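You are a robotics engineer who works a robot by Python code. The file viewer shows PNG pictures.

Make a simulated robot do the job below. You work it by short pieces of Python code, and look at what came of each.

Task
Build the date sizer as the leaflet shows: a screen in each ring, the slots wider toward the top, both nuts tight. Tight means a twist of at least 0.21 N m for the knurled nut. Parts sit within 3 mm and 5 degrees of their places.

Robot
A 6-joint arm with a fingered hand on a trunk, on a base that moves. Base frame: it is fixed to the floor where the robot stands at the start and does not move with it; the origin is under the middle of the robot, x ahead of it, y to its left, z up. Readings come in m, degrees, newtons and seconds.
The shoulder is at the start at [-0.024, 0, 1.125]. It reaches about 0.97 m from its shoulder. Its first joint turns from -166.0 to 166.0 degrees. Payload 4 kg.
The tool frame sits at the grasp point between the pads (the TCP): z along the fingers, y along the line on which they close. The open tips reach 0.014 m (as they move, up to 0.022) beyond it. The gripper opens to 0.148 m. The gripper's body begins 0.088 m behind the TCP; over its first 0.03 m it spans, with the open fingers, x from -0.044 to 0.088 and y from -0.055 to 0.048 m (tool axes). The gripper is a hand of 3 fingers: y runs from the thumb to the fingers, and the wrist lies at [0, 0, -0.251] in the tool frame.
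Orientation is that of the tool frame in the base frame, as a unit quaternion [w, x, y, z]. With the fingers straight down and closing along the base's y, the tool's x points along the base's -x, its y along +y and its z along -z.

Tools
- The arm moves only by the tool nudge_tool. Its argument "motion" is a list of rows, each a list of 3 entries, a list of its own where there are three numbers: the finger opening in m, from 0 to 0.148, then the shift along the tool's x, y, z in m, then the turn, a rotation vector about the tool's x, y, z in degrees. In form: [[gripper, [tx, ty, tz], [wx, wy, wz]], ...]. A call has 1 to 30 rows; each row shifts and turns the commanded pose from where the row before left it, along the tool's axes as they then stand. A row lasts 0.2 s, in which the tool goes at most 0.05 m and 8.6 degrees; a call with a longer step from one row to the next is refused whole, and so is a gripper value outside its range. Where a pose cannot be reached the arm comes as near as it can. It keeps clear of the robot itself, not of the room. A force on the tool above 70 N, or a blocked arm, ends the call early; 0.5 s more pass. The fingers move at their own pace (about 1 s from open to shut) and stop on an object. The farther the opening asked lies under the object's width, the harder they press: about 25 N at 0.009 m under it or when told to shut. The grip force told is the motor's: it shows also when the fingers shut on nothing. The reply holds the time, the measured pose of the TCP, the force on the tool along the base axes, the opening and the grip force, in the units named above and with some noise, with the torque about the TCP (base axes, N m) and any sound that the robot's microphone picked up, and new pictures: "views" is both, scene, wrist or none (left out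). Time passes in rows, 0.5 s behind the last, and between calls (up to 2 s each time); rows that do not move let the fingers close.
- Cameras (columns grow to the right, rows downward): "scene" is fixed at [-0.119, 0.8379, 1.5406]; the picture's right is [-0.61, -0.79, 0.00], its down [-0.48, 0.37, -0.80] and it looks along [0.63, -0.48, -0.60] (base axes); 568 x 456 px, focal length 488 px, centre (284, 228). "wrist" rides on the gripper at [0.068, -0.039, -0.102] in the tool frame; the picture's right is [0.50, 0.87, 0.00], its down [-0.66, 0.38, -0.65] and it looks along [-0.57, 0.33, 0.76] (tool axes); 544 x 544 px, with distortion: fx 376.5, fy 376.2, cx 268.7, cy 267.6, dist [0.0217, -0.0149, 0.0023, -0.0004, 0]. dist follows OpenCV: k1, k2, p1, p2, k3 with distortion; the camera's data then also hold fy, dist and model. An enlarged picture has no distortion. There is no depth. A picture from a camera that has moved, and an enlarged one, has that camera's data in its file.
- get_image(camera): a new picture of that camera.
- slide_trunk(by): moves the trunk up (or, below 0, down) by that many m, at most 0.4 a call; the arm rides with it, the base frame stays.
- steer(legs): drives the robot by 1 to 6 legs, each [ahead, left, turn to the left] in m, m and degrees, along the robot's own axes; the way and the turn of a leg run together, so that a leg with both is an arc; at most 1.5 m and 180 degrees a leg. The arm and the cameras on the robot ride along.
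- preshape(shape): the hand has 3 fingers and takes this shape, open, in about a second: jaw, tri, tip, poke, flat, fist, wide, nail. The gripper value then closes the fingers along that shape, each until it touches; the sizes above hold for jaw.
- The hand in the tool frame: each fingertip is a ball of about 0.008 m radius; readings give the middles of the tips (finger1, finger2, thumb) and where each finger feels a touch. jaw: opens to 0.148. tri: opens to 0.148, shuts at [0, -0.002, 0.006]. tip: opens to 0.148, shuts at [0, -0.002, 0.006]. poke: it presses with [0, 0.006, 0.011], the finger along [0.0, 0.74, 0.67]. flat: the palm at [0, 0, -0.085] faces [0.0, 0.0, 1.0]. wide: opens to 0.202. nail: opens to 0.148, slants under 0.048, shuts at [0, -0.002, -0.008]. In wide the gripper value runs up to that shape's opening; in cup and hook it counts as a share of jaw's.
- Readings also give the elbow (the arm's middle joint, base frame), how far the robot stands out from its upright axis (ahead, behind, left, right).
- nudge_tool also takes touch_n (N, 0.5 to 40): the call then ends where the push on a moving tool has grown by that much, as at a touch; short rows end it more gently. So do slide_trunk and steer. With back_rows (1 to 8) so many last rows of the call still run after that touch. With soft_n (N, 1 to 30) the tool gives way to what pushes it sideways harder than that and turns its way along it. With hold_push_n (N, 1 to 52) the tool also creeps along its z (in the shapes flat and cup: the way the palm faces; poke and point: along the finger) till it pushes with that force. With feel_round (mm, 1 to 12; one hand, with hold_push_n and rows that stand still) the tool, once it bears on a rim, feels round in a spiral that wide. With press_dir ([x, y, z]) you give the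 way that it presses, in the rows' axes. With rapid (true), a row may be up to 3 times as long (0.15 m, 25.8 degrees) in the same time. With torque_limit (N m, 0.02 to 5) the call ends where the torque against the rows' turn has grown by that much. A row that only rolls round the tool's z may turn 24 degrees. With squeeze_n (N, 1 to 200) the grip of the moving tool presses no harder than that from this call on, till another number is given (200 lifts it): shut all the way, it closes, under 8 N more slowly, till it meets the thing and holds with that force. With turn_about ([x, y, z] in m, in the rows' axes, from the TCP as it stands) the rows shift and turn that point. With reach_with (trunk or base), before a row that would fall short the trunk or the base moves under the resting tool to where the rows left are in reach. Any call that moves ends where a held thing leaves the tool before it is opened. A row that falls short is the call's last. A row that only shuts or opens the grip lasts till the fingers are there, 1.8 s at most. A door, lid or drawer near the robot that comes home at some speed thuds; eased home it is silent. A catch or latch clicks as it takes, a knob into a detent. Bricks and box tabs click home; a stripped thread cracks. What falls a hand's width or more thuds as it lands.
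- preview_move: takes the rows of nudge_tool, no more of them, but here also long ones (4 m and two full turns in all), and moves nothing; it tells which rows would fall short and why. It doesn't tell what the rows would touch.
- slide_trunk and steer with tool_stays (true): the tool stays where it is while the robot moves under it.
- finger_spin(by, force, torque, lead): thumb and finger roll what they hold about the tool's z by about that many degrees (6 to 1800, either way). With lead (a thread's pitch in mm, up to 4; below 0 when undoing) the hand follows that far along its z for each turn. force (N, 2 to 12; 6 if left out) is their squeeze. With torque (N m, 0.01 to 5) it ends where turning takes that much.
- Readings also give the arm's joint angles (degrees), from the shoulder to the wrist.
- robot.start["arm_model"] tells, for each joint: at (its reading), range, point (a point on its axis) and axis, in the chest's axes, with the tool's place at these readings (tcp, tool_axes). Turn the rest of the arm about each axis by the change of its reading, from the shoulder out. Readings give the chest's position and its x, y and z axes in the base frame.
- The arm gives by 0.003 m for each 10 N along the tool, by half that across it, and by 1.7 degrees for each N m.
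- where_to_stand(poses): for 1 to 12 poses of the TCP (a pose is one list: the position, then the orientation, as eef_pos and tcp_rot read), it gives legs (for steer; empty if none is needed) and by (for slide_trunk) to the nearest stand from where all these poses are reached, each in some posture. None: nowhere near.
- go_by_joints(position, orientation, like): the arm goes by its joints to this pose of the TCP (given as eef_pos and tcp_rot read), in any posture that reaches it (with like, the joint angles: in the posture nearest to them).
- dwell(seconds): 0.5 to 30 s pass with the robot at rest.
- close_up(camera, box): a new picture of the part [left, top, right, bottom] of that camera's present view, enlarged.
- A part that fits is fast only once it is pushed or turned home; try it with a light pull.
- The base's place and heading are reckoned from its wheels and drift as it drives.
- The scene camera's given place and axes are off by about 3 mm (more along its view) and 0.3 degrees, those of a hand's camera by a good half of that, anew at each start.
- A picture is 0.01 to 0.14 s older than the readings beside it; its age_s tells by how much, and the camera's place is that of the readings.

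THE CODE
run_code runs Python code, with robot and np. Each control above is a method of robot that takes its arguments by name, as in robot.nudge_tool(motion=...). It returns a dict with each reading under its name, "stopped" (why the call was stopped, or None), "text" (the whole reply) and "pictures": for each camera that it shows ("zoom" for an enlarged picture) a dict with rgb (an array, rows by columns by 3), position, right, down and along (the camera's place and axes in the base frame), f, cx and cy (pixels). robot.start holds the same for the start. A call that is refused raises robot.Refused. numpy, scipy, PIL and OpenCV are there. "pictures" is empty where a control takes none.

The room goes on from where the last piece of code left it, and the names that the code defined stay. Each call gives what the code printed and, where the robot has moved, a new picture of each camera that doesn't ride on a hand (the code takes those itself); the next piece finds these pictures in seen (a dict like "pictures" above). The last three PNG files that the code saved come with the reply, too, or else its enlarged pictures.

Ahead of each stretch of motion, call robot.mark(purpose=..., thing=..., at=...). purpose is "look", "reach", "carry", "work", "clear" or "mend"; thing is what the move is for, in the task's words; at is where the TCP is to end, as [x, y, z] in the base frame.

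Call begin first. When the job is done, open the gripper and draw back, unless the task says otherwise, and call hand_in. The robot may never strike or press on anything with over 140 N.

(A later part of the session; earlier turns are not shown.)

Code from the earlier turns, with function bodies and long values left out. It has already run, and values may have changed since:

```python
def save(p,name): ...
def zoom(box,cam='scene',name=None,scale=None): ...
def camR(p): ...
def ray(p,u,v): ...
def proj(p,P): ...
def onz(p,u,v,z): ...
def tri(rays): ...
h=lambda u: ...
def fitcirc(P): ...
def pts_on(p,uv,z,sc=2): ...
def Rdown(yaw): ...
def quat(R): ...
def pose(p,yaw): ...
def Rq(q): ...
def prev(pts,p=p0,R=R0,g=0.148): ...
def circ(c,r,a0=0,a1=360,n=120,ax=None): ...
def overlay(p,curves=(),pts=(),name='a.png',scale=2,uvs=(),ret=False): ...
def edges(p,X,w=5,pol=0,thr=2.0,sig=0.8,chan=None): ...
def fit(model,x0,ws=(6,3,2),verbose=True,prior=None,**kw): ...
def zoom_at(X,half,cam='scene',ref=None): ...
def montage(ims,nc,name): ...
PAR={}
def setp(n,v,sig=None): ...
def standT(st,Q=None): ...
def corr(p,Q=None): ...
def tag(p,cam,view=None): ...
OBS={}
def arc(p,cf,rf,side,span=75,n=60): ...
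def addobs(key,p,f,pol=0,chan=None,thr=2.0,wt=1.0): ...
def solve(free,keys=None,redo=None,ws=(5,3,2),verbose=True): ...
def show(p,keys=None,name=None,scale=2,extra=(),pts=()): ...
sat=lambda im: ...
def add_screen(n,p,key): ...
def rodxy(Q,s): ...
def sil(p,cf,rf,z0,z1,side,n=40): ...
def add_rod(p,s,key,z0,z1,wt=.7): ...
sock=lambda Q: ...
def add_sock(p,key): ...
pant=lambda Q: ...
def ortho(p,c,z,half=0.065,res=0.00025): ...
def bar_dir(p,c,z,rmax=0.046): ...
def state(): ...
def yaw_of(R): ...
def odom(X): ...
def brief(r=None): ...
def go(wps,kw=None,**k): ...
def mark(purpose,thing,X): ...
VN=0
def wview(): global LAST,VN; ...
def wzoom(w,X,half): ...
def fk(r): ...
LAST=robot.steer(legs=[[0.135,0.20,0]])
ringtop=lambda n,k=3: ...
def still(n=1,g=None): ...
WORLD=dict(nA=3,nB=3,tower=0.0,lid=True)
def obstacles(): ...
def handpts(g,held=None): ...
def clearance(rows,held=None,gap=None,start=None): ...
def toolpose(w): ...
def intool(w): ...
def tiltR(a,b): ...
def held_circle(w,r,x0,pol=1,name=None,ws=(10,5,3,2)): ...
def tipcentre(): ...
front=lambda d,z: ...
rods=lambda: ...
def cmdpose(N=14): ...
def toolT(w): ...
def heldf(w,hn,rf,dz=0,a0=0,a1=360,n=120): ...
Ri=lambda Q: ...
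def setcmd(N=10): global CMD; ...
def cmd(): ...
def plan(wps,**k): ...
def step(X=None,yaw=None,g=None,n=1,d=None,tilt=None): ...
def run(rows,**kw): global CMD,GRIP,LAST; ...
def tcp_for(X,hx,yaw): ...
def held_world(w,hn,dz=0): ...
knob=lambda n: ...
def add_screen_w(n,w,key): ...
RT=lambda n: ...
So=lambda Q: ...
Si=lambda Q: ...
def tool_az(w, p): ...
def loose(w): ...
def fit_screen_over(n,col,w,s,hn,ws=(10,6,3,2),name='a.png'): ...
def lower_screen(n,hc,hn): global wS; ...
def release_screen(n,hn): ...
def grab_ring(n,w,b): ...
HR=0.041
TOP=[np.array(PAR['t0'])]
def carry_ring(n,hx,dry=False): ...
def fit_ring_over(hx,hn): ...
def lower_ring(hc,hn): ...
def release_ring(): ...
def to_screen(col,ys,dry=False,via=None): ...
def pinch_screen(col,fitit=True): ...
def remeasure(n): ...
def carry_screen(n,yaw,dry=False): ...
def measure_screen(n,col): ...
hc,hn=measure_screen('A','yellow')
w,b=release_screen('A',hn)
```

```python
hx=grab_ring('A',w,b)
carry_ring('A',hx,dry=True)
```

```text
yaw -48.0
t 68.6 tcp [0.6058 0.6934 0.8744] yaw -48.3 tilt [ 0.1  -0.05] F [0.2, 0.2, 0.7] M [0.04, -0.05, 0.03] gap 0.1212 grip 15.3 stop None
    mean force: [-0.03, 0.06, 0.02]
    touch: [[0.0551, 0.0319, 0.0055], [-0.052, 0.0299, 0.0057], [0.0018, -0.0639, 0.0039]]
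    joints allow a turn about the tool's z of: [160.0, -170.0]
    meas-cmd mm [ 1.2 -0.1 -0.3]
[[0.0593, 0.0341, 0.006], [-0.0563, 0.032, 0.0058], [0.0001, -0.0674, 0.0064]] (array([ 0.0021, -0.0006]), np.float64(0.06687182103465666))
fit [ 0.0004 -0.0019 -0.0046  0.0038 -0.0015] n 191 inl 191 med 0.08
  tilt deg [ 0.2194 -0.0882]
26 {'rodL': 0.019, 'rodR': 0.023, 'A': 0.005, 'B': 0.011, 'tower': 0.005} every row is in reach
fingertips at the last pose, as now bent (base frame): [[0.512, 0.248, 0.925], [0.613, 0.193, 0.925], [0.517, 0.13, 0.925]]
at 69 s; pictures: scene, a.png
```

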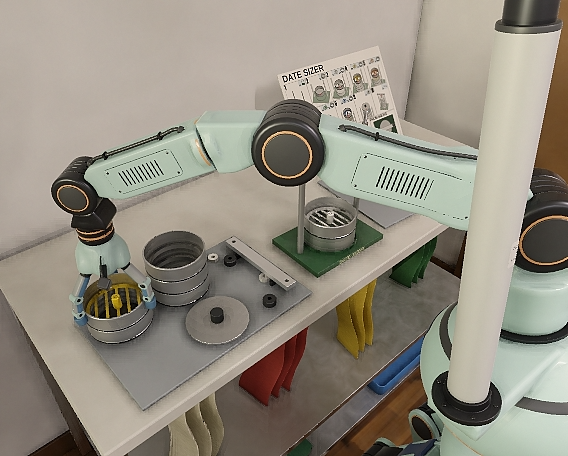

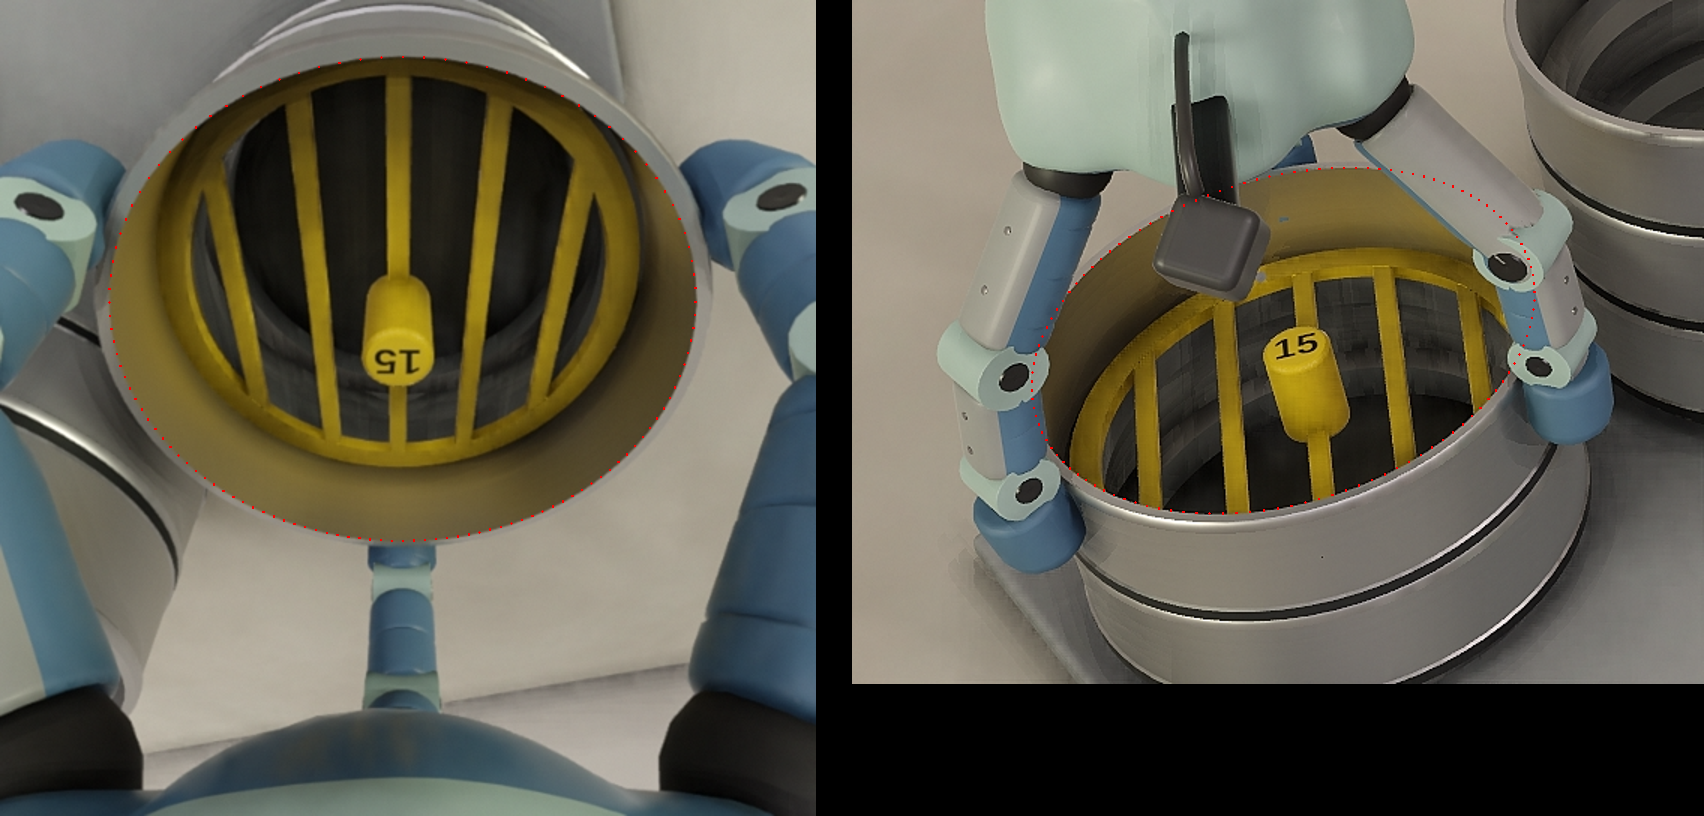

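```python
def fit_ring_over(hx):
    hn='h%d'%(VN+1); w=wview(); loose(w); s=tag(zoom_at(state()[0]-[0,0,.015],40),'scene'); setp(hn,hx,[.01,.01,.01,.1,.1]); top=TOP[-1]
    ks=[hn+'w',hn+'s']
    addobs(ks[0],w,heldf(w,hn,Ri,n=200),1,wt=1.5); addobs(ks[1],s,heldf(w,hn,Ri,n=160),1)
    solve([hn,w['view']],keys=ks,ws=(6,3,2))
    hc,tl=held_world(w,hn,HR); print('view',PAR[w['view']],'ring bottom',hc,'tilt',tl,'offset mm',(hc-top)*1000)
    ex=[circ(top,.0594),circ(top,.0625)]
    montage([show(w,ks,scale=1.5,extra=ex),show(s,ks,scale=1.6,extra=ex)],2,'a.png')
    for q in ks: del OBS[q]
    return hc,hn
carry_ring('A',hx); hc,hn=fit_ring_over(hx)
```

```text
26 {'rodL': 0.019, 'rodR': 0.023, 'A': 0.005, 'B': 0.011, 'tower': 0.005} every row is in reach
fingertips at the last pose, as now bent (base frame): [[0.512, 0.248, 0.925], [0.613, 0.193, 0.925], [0.517, 0.13, 0.925]]
t 74.0 tcp [0.5514 0.1941 0.9295] yaw -27.7 tilt [-0.06  0.25] F [0.6, -0.9, -1.0] M [-0.05, 0.0, -0.02] gap 0.1186 grip 14.5 stop None
    mean force: [-0.14, 0.33, -1.61]
    touch: [[0.0555, 0.0315, 0.0056], [-0.05, 0.0304, 0.0059], [0.0009, -0.0621, 0.0051]]
    joints allow a turn about the tool's z of: [230.0, -110.0]
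    meas-cmd mm [ 0.7 -0.4 -1.4]
[[0.0593, 0.0341, 0.006], [-0.0554, 0.0325, 0.0053], [-0.0008, -0.0676, 0.0058]]
h25w:179/0.07 h25s:121/0.08
  h25 [ 0.0004 -0.001  -0.0044  0.0036 -0.0008] +- [0.04 0.05 0.08 1.65 1.76]
view [-0.0003 -0.0003 -0.0001  0.0012  0.0002 -0.0001] ring bottom [0.5508 0.1933 0.8932] tilt [-0.1318  0.2928] offset mm [1.3882 0.3634 4.6652]
at 74 s; pictures: scene, a.png
```

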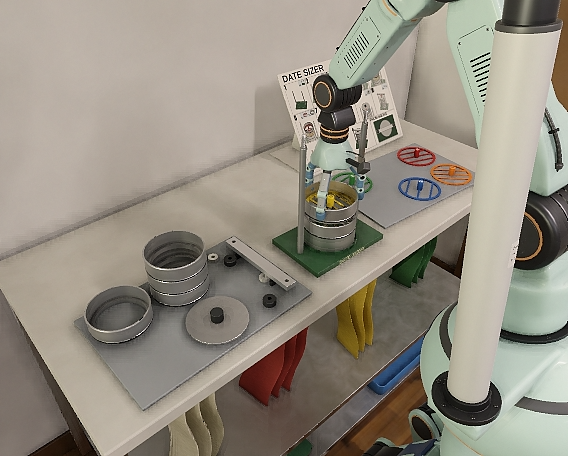

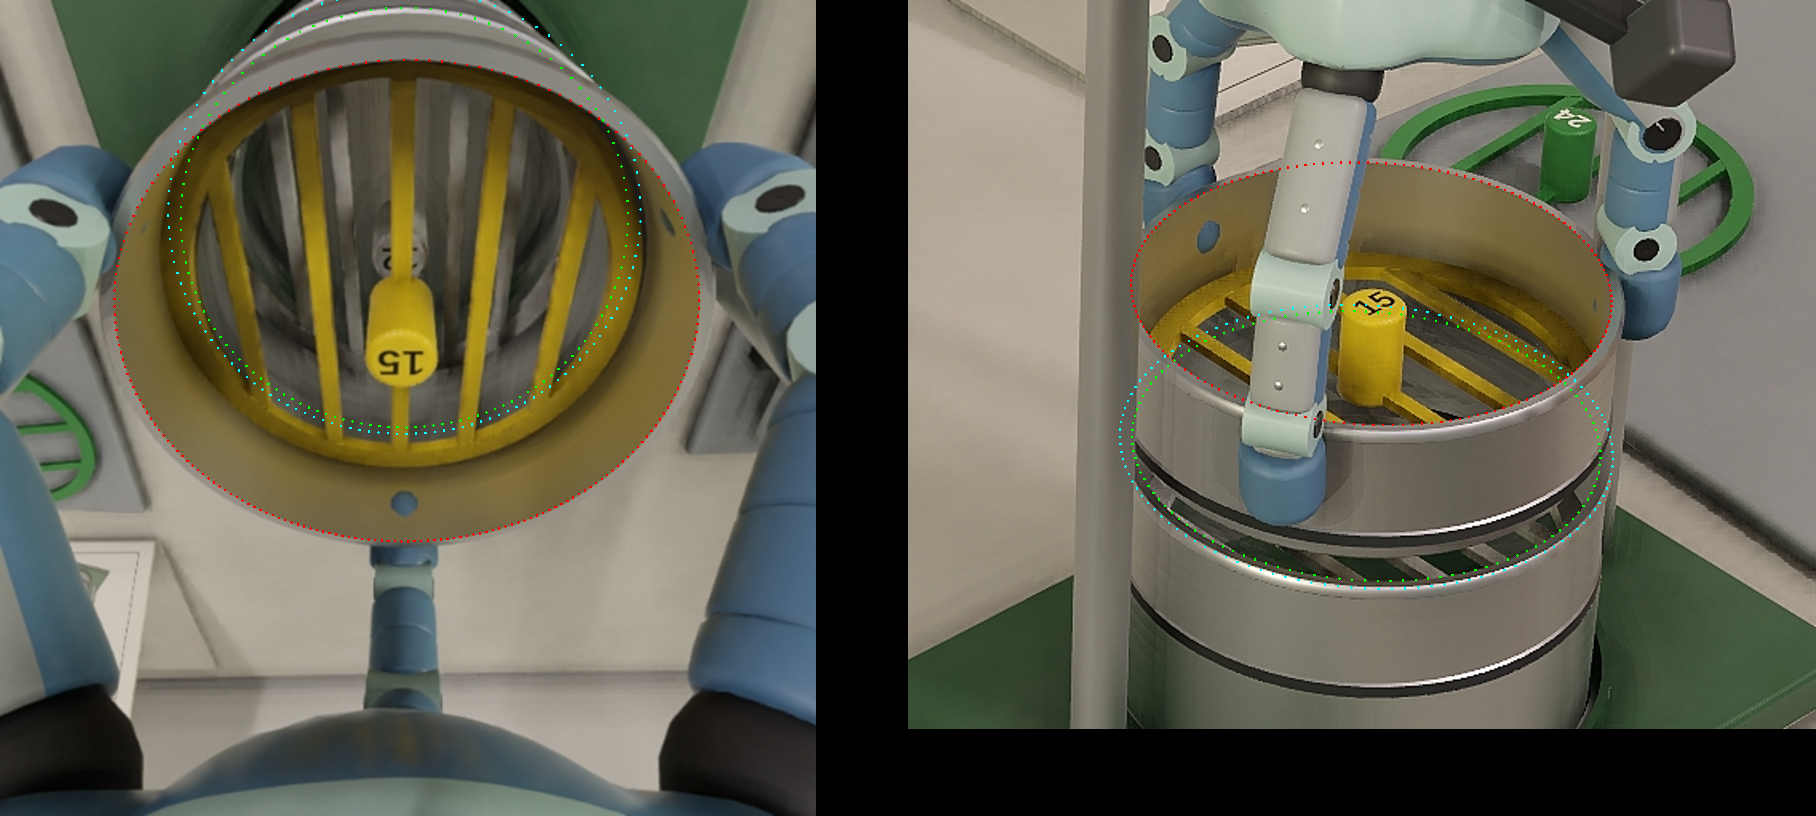

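```python
def soften(hc): return hc-0.5*(state()[0]-cmd()[0])*[1,1,0]
hx=lower_ring(soften(hc),hn)
```

```text
t 75.9 tcp [0.55   0.1945 0.9158] yaw -27.8 tilt [ 0.11 -0.03] F [0.7, -0.2, 0.5] M [0.0, -0.01, -0.02] gap 0.1186 grip 14.6 stop stopped in row 6: the force on the tool changed by as much as was asked; the commanded pose now lies on the row's line, as far along as the tool got
    touch: [[0.0553, 0.0331, 0.0065], [-0.0513, 0.0315, 0.0061], [0.0012, -0.0619, 0.0047]]
    joints allow a turn about the tool's z of: [230.0, -110.0]
    stopped in row 6: the force on the tool changed by as much as was asked; the commanded pose now lies on the row's line, as far along as the tool got
    meas-cmd mm [-0.1  0.7 -1.5]
went down -0.013700000000000045 expected -0.011665207972389229
fit [ 0.0005 -0.0006 -0.0046  0.0036 -0.0006] n 182 inl 180 med 0.06
  tilt deg [ 0.2035 -0.0355]
rim [0.5495 0.1945 0.9218] step [0.0001 0.0017 0.0333]
at 76 s; pictures: scene, a.png
```

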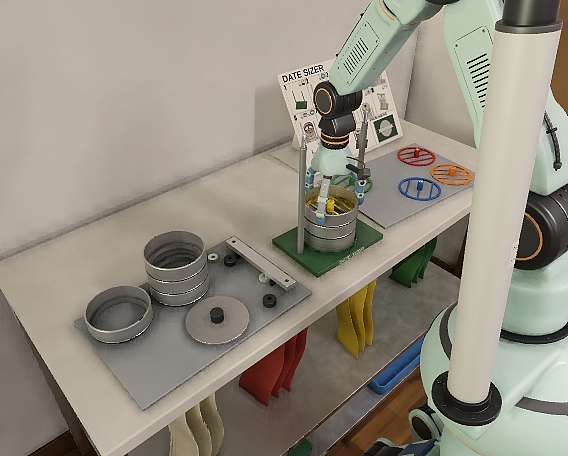

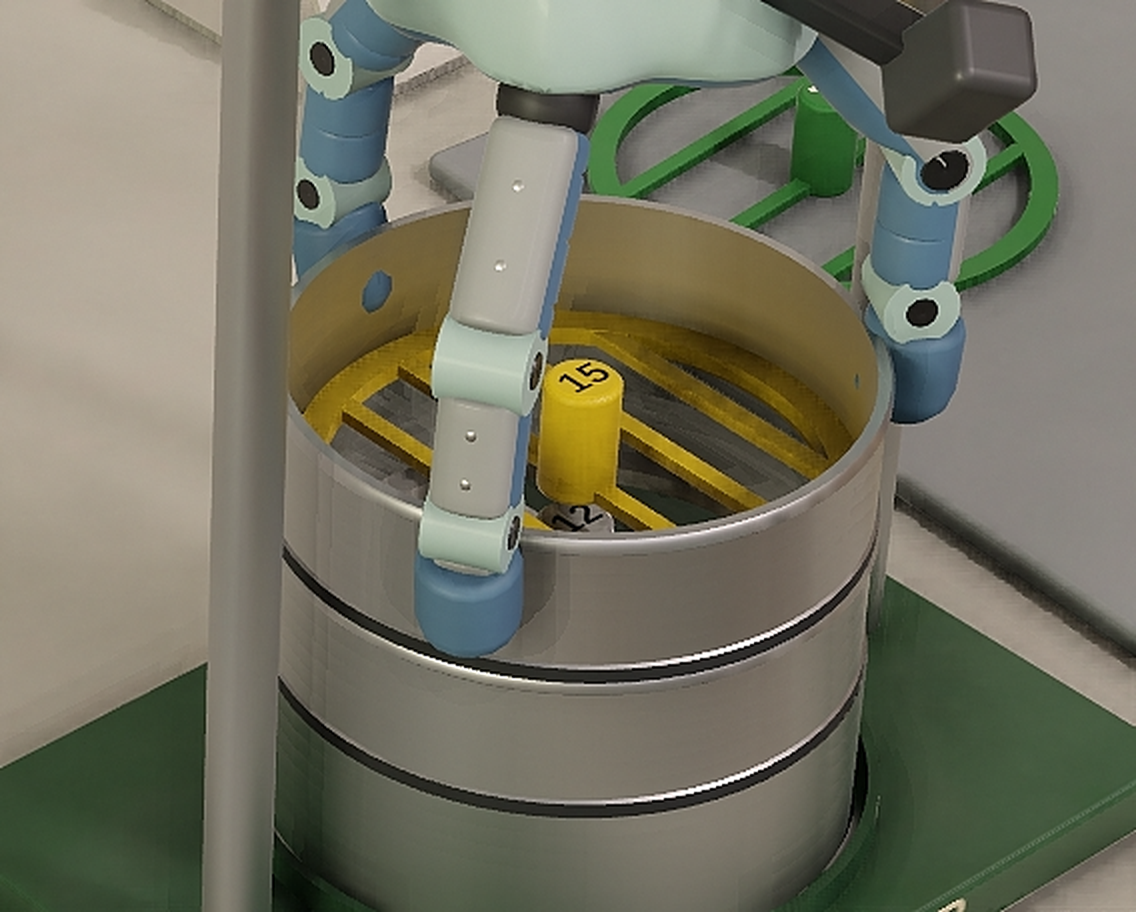

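```python
release_ring()
to_screen('orange',18.5,dry=True,via=(0.45,-0.02,0.905))
```

```text
t 77.0 tcp [0.5499 0.1945 0.9158] yaw -27.8 tilt [0.14 0.08] F [0.6, 0.2, 0.0] M [0.03, -0.02, 0.01] gap 0.1434 grip 0.1 stop None
    mean force: [-0.26, -0.29, 0.31]
    joints allow a turn about the tool's z of: [230.0, -110.0]
    meas-cmd mm [-0.2  0.7 -1.5]
t2w:200/0.07 t2s:157/0.07
  t2 [ 0.5493  0.194   0.9222 -0.0004 -0.0002] +- [0.45 0.45 0.42 1.66 1.63]
view [-0.0002 -0.0005  0.0003  0.0003  0.     -0.0003] step mm [-0.1153  1.0926 33.6669] tilt [-0.0246 -0.009 ] bars 1.5
20 {'rodL': 0.024, 'rodR': 0.027, 'tower': 0.002} every row is in reach
fingertips at the last pose, as now bent (base frame): [[0.479, -0.283, 0.827], [0.608, -0.238, 0.827], [0.58, -0.373, 0.827]]
at 77 s; pictures: scene, a.png
```

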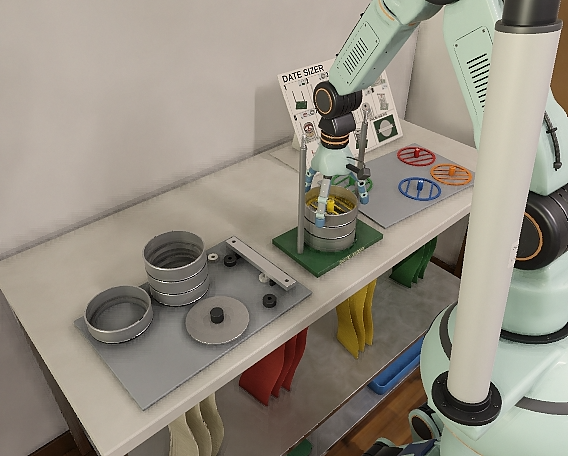

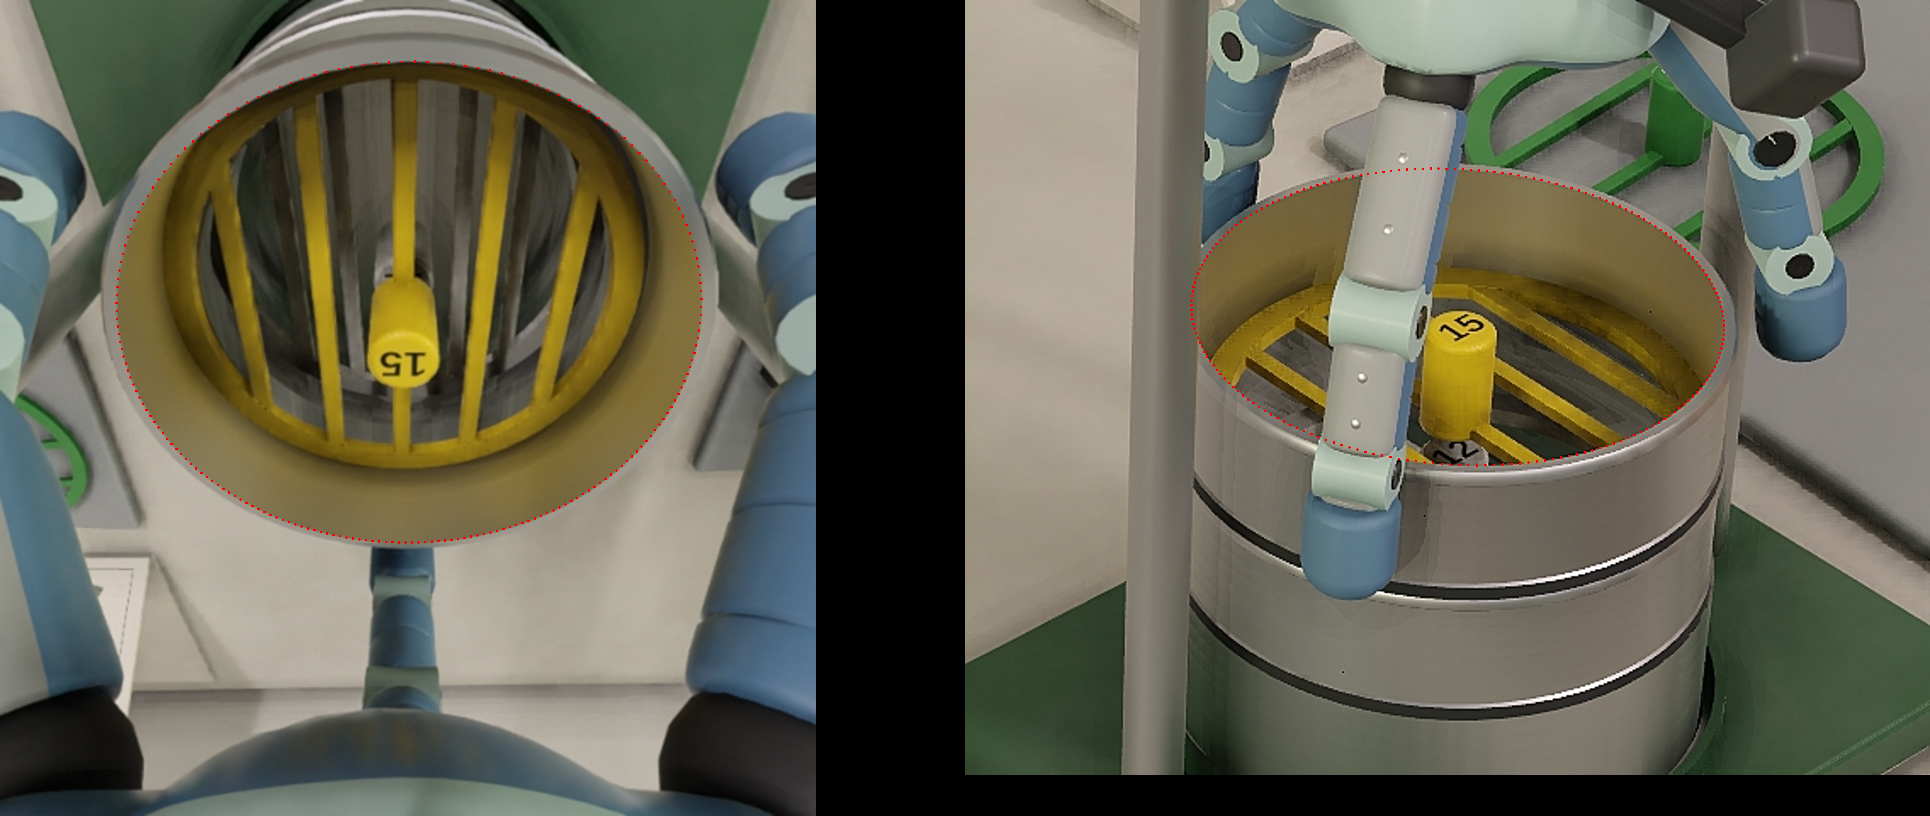

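```python
to_screen('orange',18.5,via=(0.45,-0.02,0.905))
pinch_screen('orange')
def carry_screen(n,yaw,dry=False,xs=0.408):
    p,_=cmd(); a=RT(n); zc=max(a[2]+0.052,(RT('B')[2]+.052) if WORLD['nB'] else 0,0.90)
    T=a+[0,0,.031]-Rdown(yaw)@[-.001,0.0003,0]-BIAS
    rows=plan([((p[0],p[1],0.885),None),((xs+.005,0.06,0.91),None),((xs,0.34,zc-.005),None),((T[0],T[1],zc),yaw),(T,yaw)],blend=[.035,.14,.14,.02],v=.049)+still(2)
    print(len(rows),clearance(rows,held=(.0582,.0215),gap=.016),robot.preview_move(motion=rows[:30])['text'][:200])
    if dry: return
    mark('carry','screen into ring',(a[0],a[1],a[2]-0.01)); run(rows); print(LAST['fingertips'])
BIAS=np.array([0,0.0015,0])
remeasure('A'); carry_screen('A',-50,dry=True)
```

```text
20 {'rodL': 0.024, 'rodR': 0.027, 'tower': 0.002} every row is in reach
fingertips at the last pose, as now bent (base frame): [[0.479, -0.283, 0.827], [0.608, -0.238, 0.827], [0.58, -0.373, 0.827]]
t 81.2 tcp [ 0.5571 -0.2948  0.8313] yaw 18.4 tilt [0.09 0.13] F [0.6, -0.5, -0.3] M [0.0, 0.02, 0.01] gap 0.0349 grip 0.1 stop None
    joints allow a turn about the tool's z of: [330.0, -10.0]
    meas-cmd mm [-1.1 -0.2 -0.9]
qit:52/0.13 qot:92/0.10
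view [ 0.0007 -0.0006 -0.0011 -0.0008  0.0004 -0.0002]
corr [ 0.0013  0.0013 -0.004 ]
t 83.1 tcp [ 0.5589 -0.2933  0.8279] yaw 18.4 tilt [0.11 0.02] F [-0.5, 0.0, 0.3] M [0.0, -0.01, 0.02] gap 0.0132 grip 9.7 stop None
    mean force: [0.21, 0.27, -0.39]
    touch: [[0.0081, 0.0048, 0.0051], [-0.0064, 0.005, 0.005], [0.0002, -0.0076, 0.0042]]
    joints allow a turn about the tool's z of: [330.0, -10.0]
    meas-cmd mm [-0.6  0.1 -0.3]
[[0.0129, 0.0069, 0.0049], [-0.0106, 0.0057, 0.0055], [0.0002, -0.0128, 0.0049]]
rm:120/0.06
  A [0.6032 0.6938] +- [0.11 0.09]
moved mm [0.1904 0.0686]
31 {'A': 0.011, 'B': 0.016, 'tower': 0.016} every row is in reach
fingertips at the last pose, as now bent (base frame): [[0.598, 0.704, 0.872], [0.612, 0.685, 0.872], [0.591, 0.681, 0.872]]
at 83 s; pictures: scene, a.png
```

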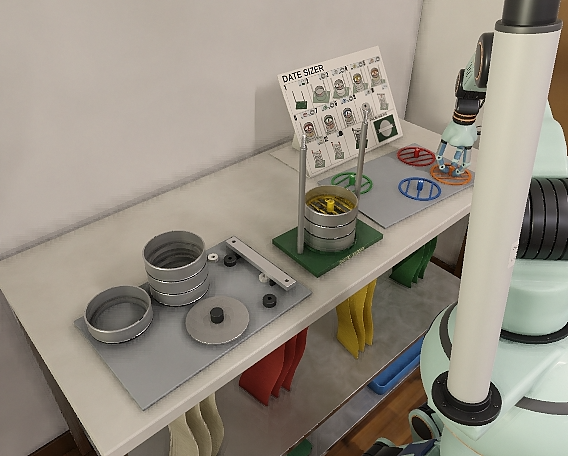

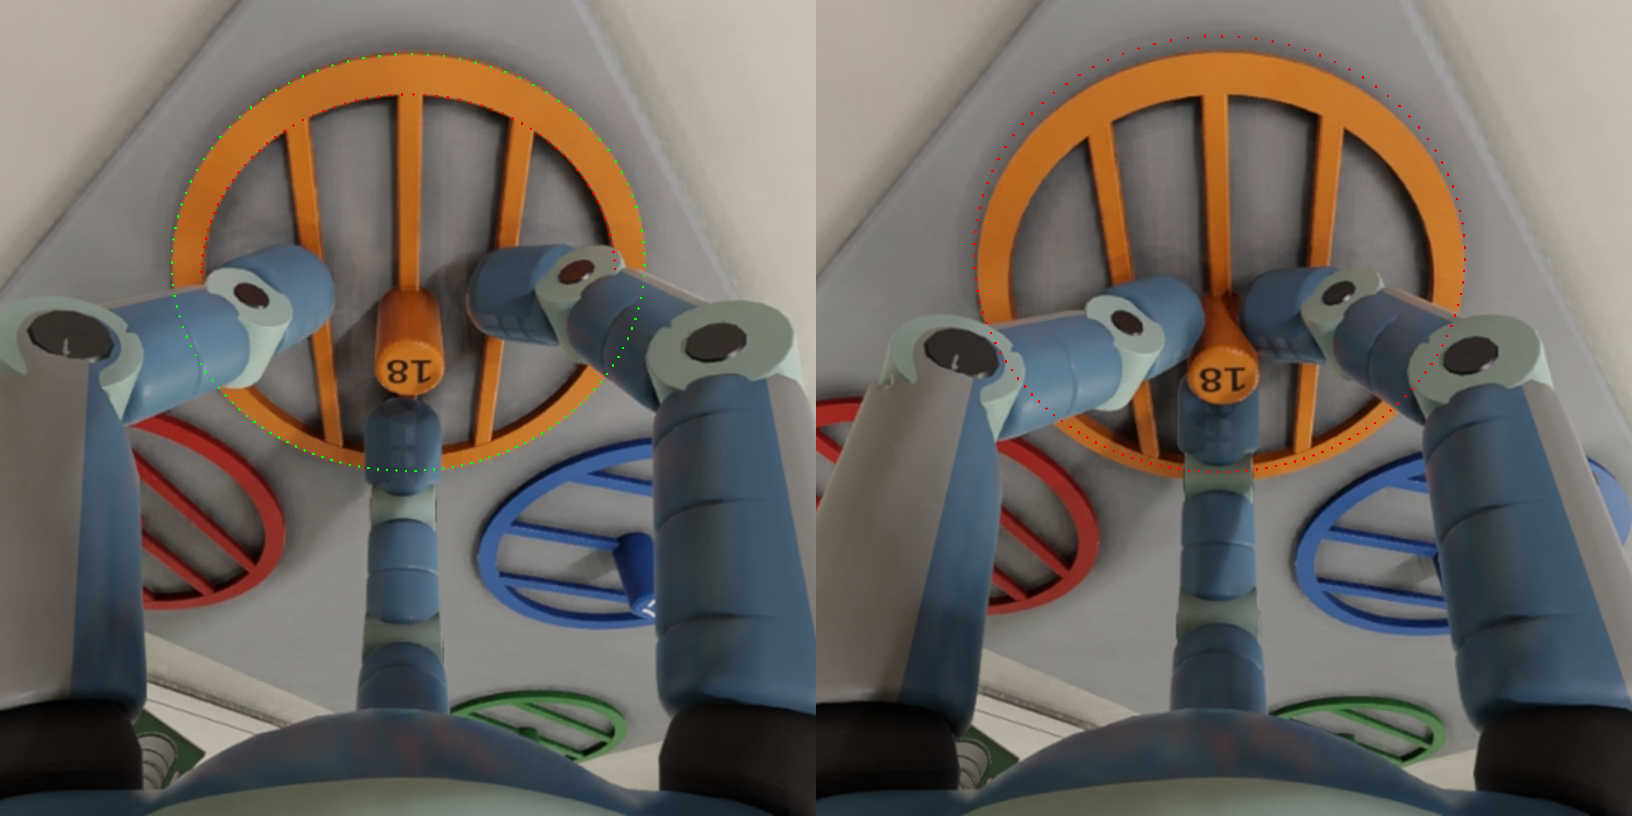

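```python
_run=run
def run(rows,**kw):
    while len(rows)>30 and not any(rows[-1][1]) and not any(rows[-1][2]): rows=rows[:-1]
    return _run(rows,**kw)
carry_screen('A',-50)
hc,hn=measure_screen('A','orange')
```

```text
31 {'A': 0.011, 'B': 0.016, 'tower': 0.016} every row is in reach
fingertips at the last pose, as now bent (base frame): [[0.598, 0.704, 0.872], [0.612, 0.685, 0.872], [0.591, 0.681, 0.872]]
t 89.2 tcp [0.601  0.6902 0.8761] yaw -49.7 tilt [0.05 0.1 ] F [0.2, 0.7, -0.5] M [0.01, 0.0, 0.0] gap 0.0137 grip 6.9 stop None
    touch: [[0.007, 0.0049, 0.0047], [-0.0075, 0.0056, 0.0047], [-0.0007, -0.0077, 0.0053]]
    joints allow a turn about the tool's z of: [160.0, -180.0]
    meas-cmd mm [-1.3 -2.7 -0.7]
[[0.0121, 0.0066, 0.0053], [-0.0123, 0.0073, 0.0057], [0.0002, -0.0128, 0.0049]]
h30wi:60/0.16 h30wo:43/0.06 h30si:65/0.05 h30so:32/0.06 h30wn:50/0.63 h30wr:56/0.10
  h30 [-0.0017 -0.0001  0.0191  0.0206  0.0167] +- [0.07 0.07 0.22 3.11 3.  ]
view [ 0.0002  0.0013 -0.0003  0.0008  0.      0.0002] screen bottom [0.6027 0.6917 0.8549] tilt [0.1352 1.5873] offset mm [-0.4569 -2.1771  9.1413]
bars 161.5
at 89 s; pictures: scene, a.png
```

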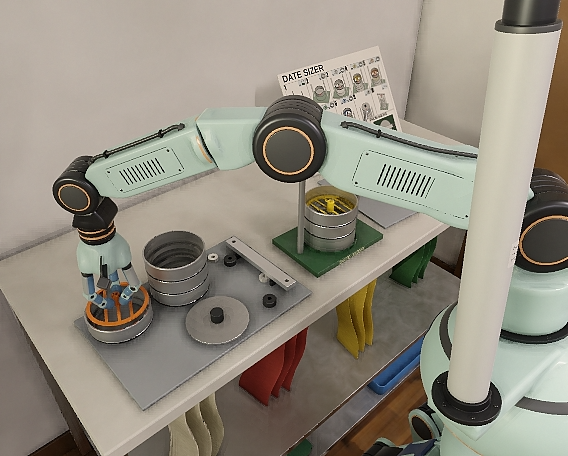

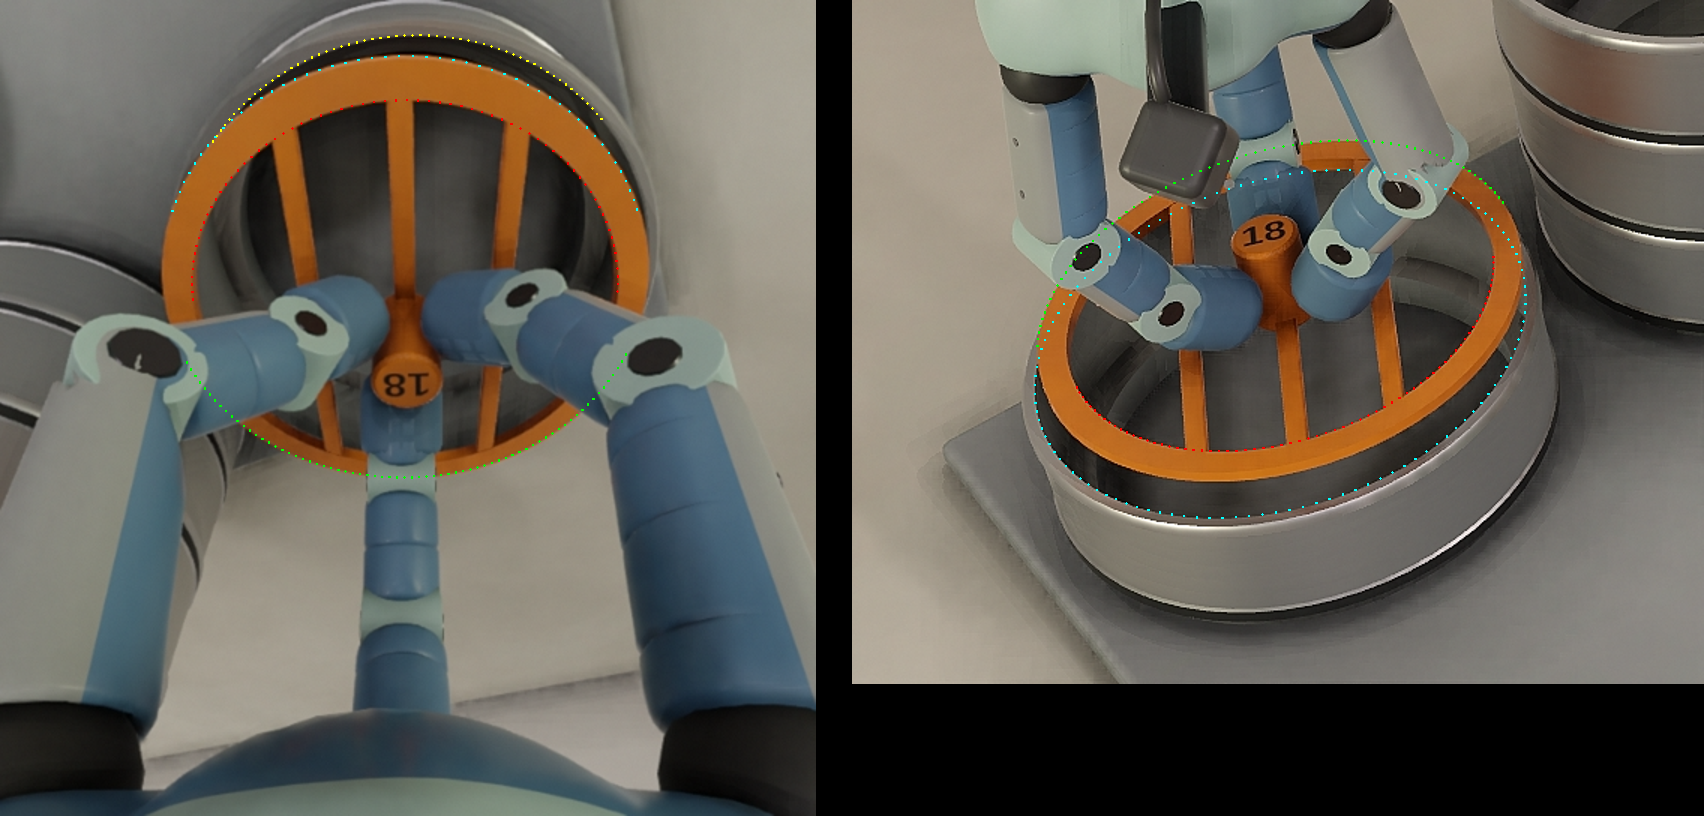

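```python
print(LAST['chest position'],LAST['robot x, y, heading'],LAST['joint angles'],LAST['chest axes'])
LAST=robot.dwell(seconds=0.5); brief(); print(np.round((state()[0]-cmd()[0])*1000,1))
print(LAST['chest position'],LAST['robot x, y, heading'],LAST['joint angles'],LAST['chest axes'])
hc,hn=measure_screen('A','orange')
```

```text
[0.0791, 0.1972, 1.1287] [0.1293, 0.1975, 0.1] [-45.4, 63.1, 0.0, 44.6, -5.8, 67.0, 7.2] [[0.9912, -0.0016, -0.1323], [0.0016, 1.0, -0.0001], [0.1323, -0.0002, 0.9912]]
t 89.7 tcp [0.601  0.6902 0.8761] yaw -49.7 tilt [0.05 0.1 ] F [0.1, 0.1, 0.0] M [-0.01, -0.02, -0.02] gap 0.0138 grip 7.1 stop None
    mean force: [0.16, -0.18, -0.03]
    touch: [[0.0076, 0.0049, 0.0048], [-0.007, 0.0053, 0.005], [-0.0004, -0.0071, 0.0056]]
[-1.3 -2.7 -0.7]
[0.0791, 0.1971, 1.1287] [0.1293, 0.1975, 0.1] [-45.4, 63.1, 0.0, 44.7, -5.8, 66.9, 7.2] [[0.9912, -0.0016, -0.1322], [0.0016, 1.0, 0.0], [0.1322, -0.0002, 0.9912]]
h31wi:59/0.15 h31wo:45/0.07 h31si:65/0.06 h31so:32/0.09 h31wn:50/0.63 h31wr:57/0.10
  h31 [-0.0017 -0.      0.0191  0.0195  0.0193] +- [0.07 0.07 0.22 3.1  3.  ]
view [ 0.0002  0.0012 -0.0005  0.0008  0.      0.0002] screen bottom [0.6028 0.6918 0.8547] tilt [0.3443 1.5879] offset mm [-0.4061 -2.0749  8.9521]
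bars 161.5
at 90 s; pictures: scene, a.png
```

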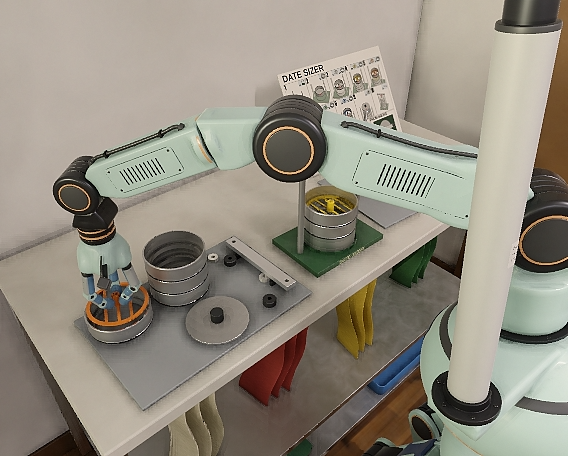

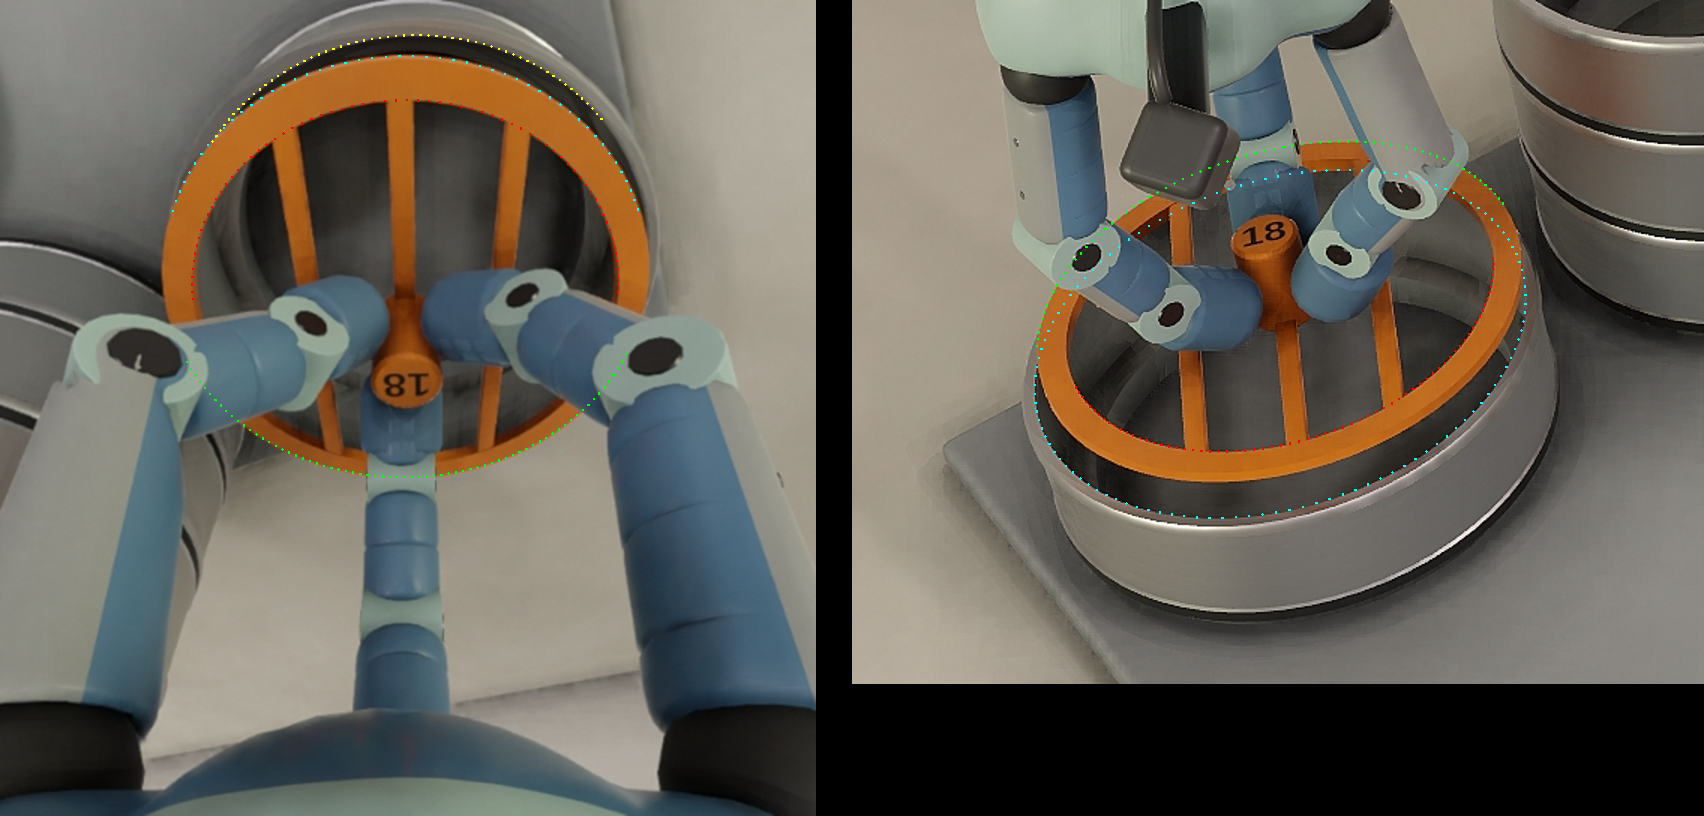

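```python
def soften(hc,k=0.35): return hc-k*(state()[0]-cmd()[0])*[1,1,0]
lower_screen('A',soften(hc),hn)
```

```text
t 92.6 tcp [0.6034 0.6943 0.8373] yaw -49.7 tilt [0.05 0.1 ] F [0.4, 0.3, -0.3] M [0.0, 0.02, 0.01] gap 0.0131 grip 8.6 stop stopped in row 11: the force on the tool changed by as much as was asked; the commanded pose now lies on the row's line, as far along as the tool got
    touch: [[0.0075, 0.0041, 0.0053], [-0.0077, 0.0043, 0.0053], [0.0, -0.0069, 0.0053]]
    joints allow a turn about the tool's z of: [160.0, -180.0]
    stopped in row 11: the force on the tool changed by as much as was asked; the commanded pose now lies on the row's line, as far along as the tool got
    meas-cmd mm [1.2 1.  0.3]
went down -0.038799999999999946 expected -0.039952124966647656
at 93 s; pictures: scene, a.png
```

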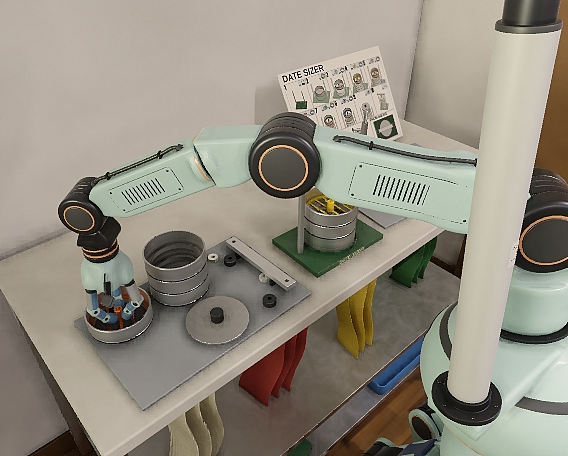

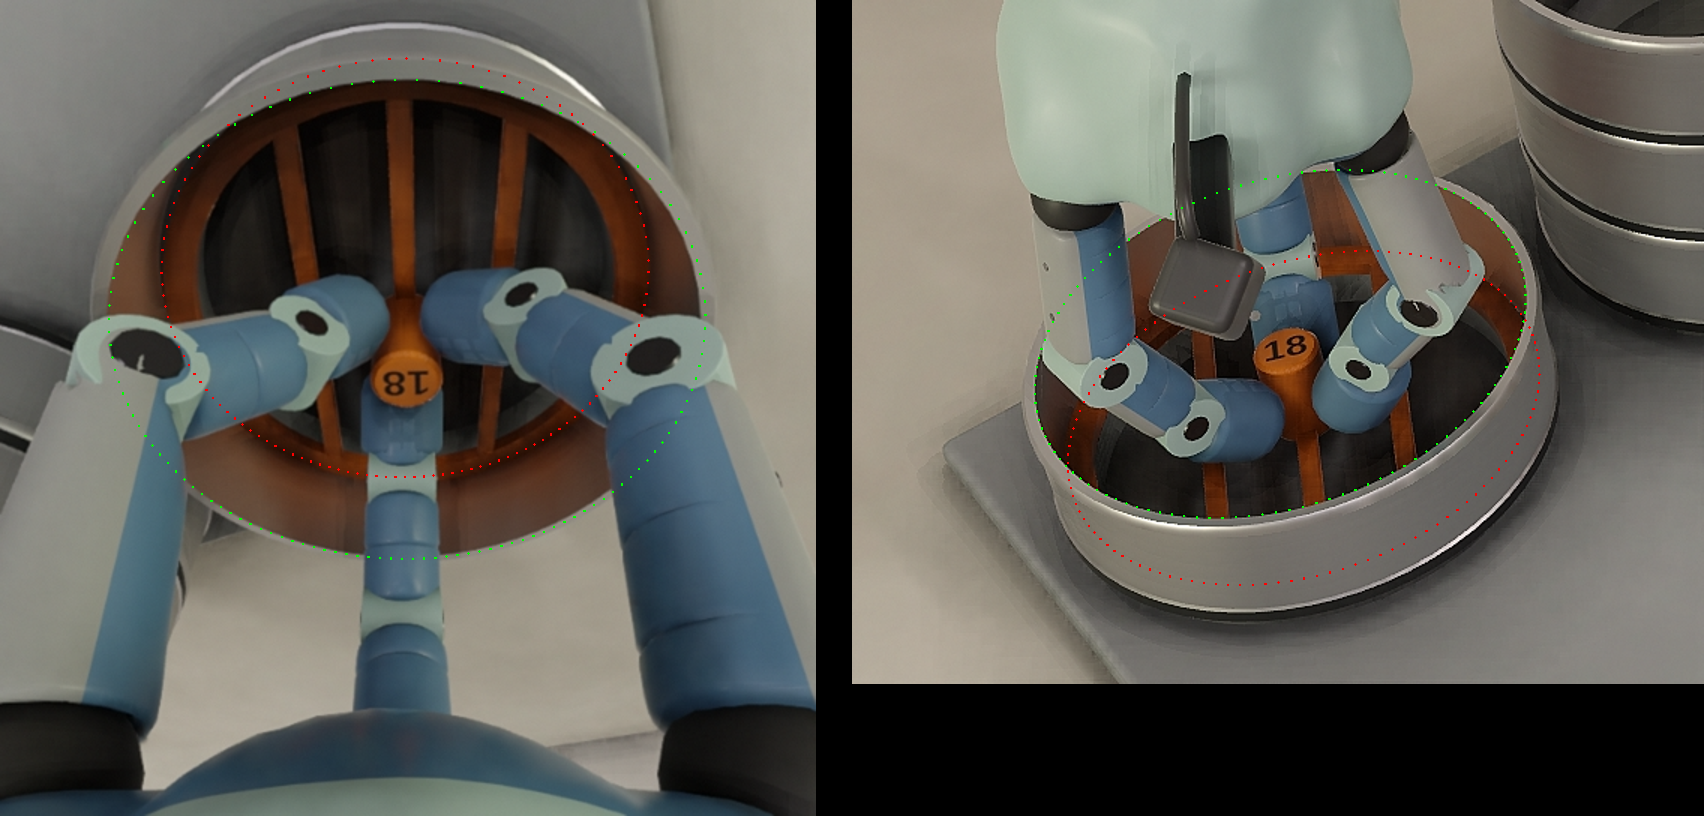

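```python
w,b=release_screen('A',hn)
```

```text
t 95.5 tcp [0.6014 0.6935 0.8734] yaw -49.7 tilt [0.05 0.1 ] F [1.0, 0.6, 0.5] M [-0.02, 0.0, 0.0] gap 0.1462 grip 0.0 stop None
    joints allow a turn about the tool's z of: [160.0, -180.0]
    meas-cmd mm [-0.5  0.6  0.9]
r_w:120/0.11 r_s:99/0.05
  A [0.6032 0.6938] +- [0.12 0.11]
view [-0.0006  0.001   0.0004  0.001  -0.0007  0.0001]
bars 161.5
at 96 s; pictures: scene, a.png
```

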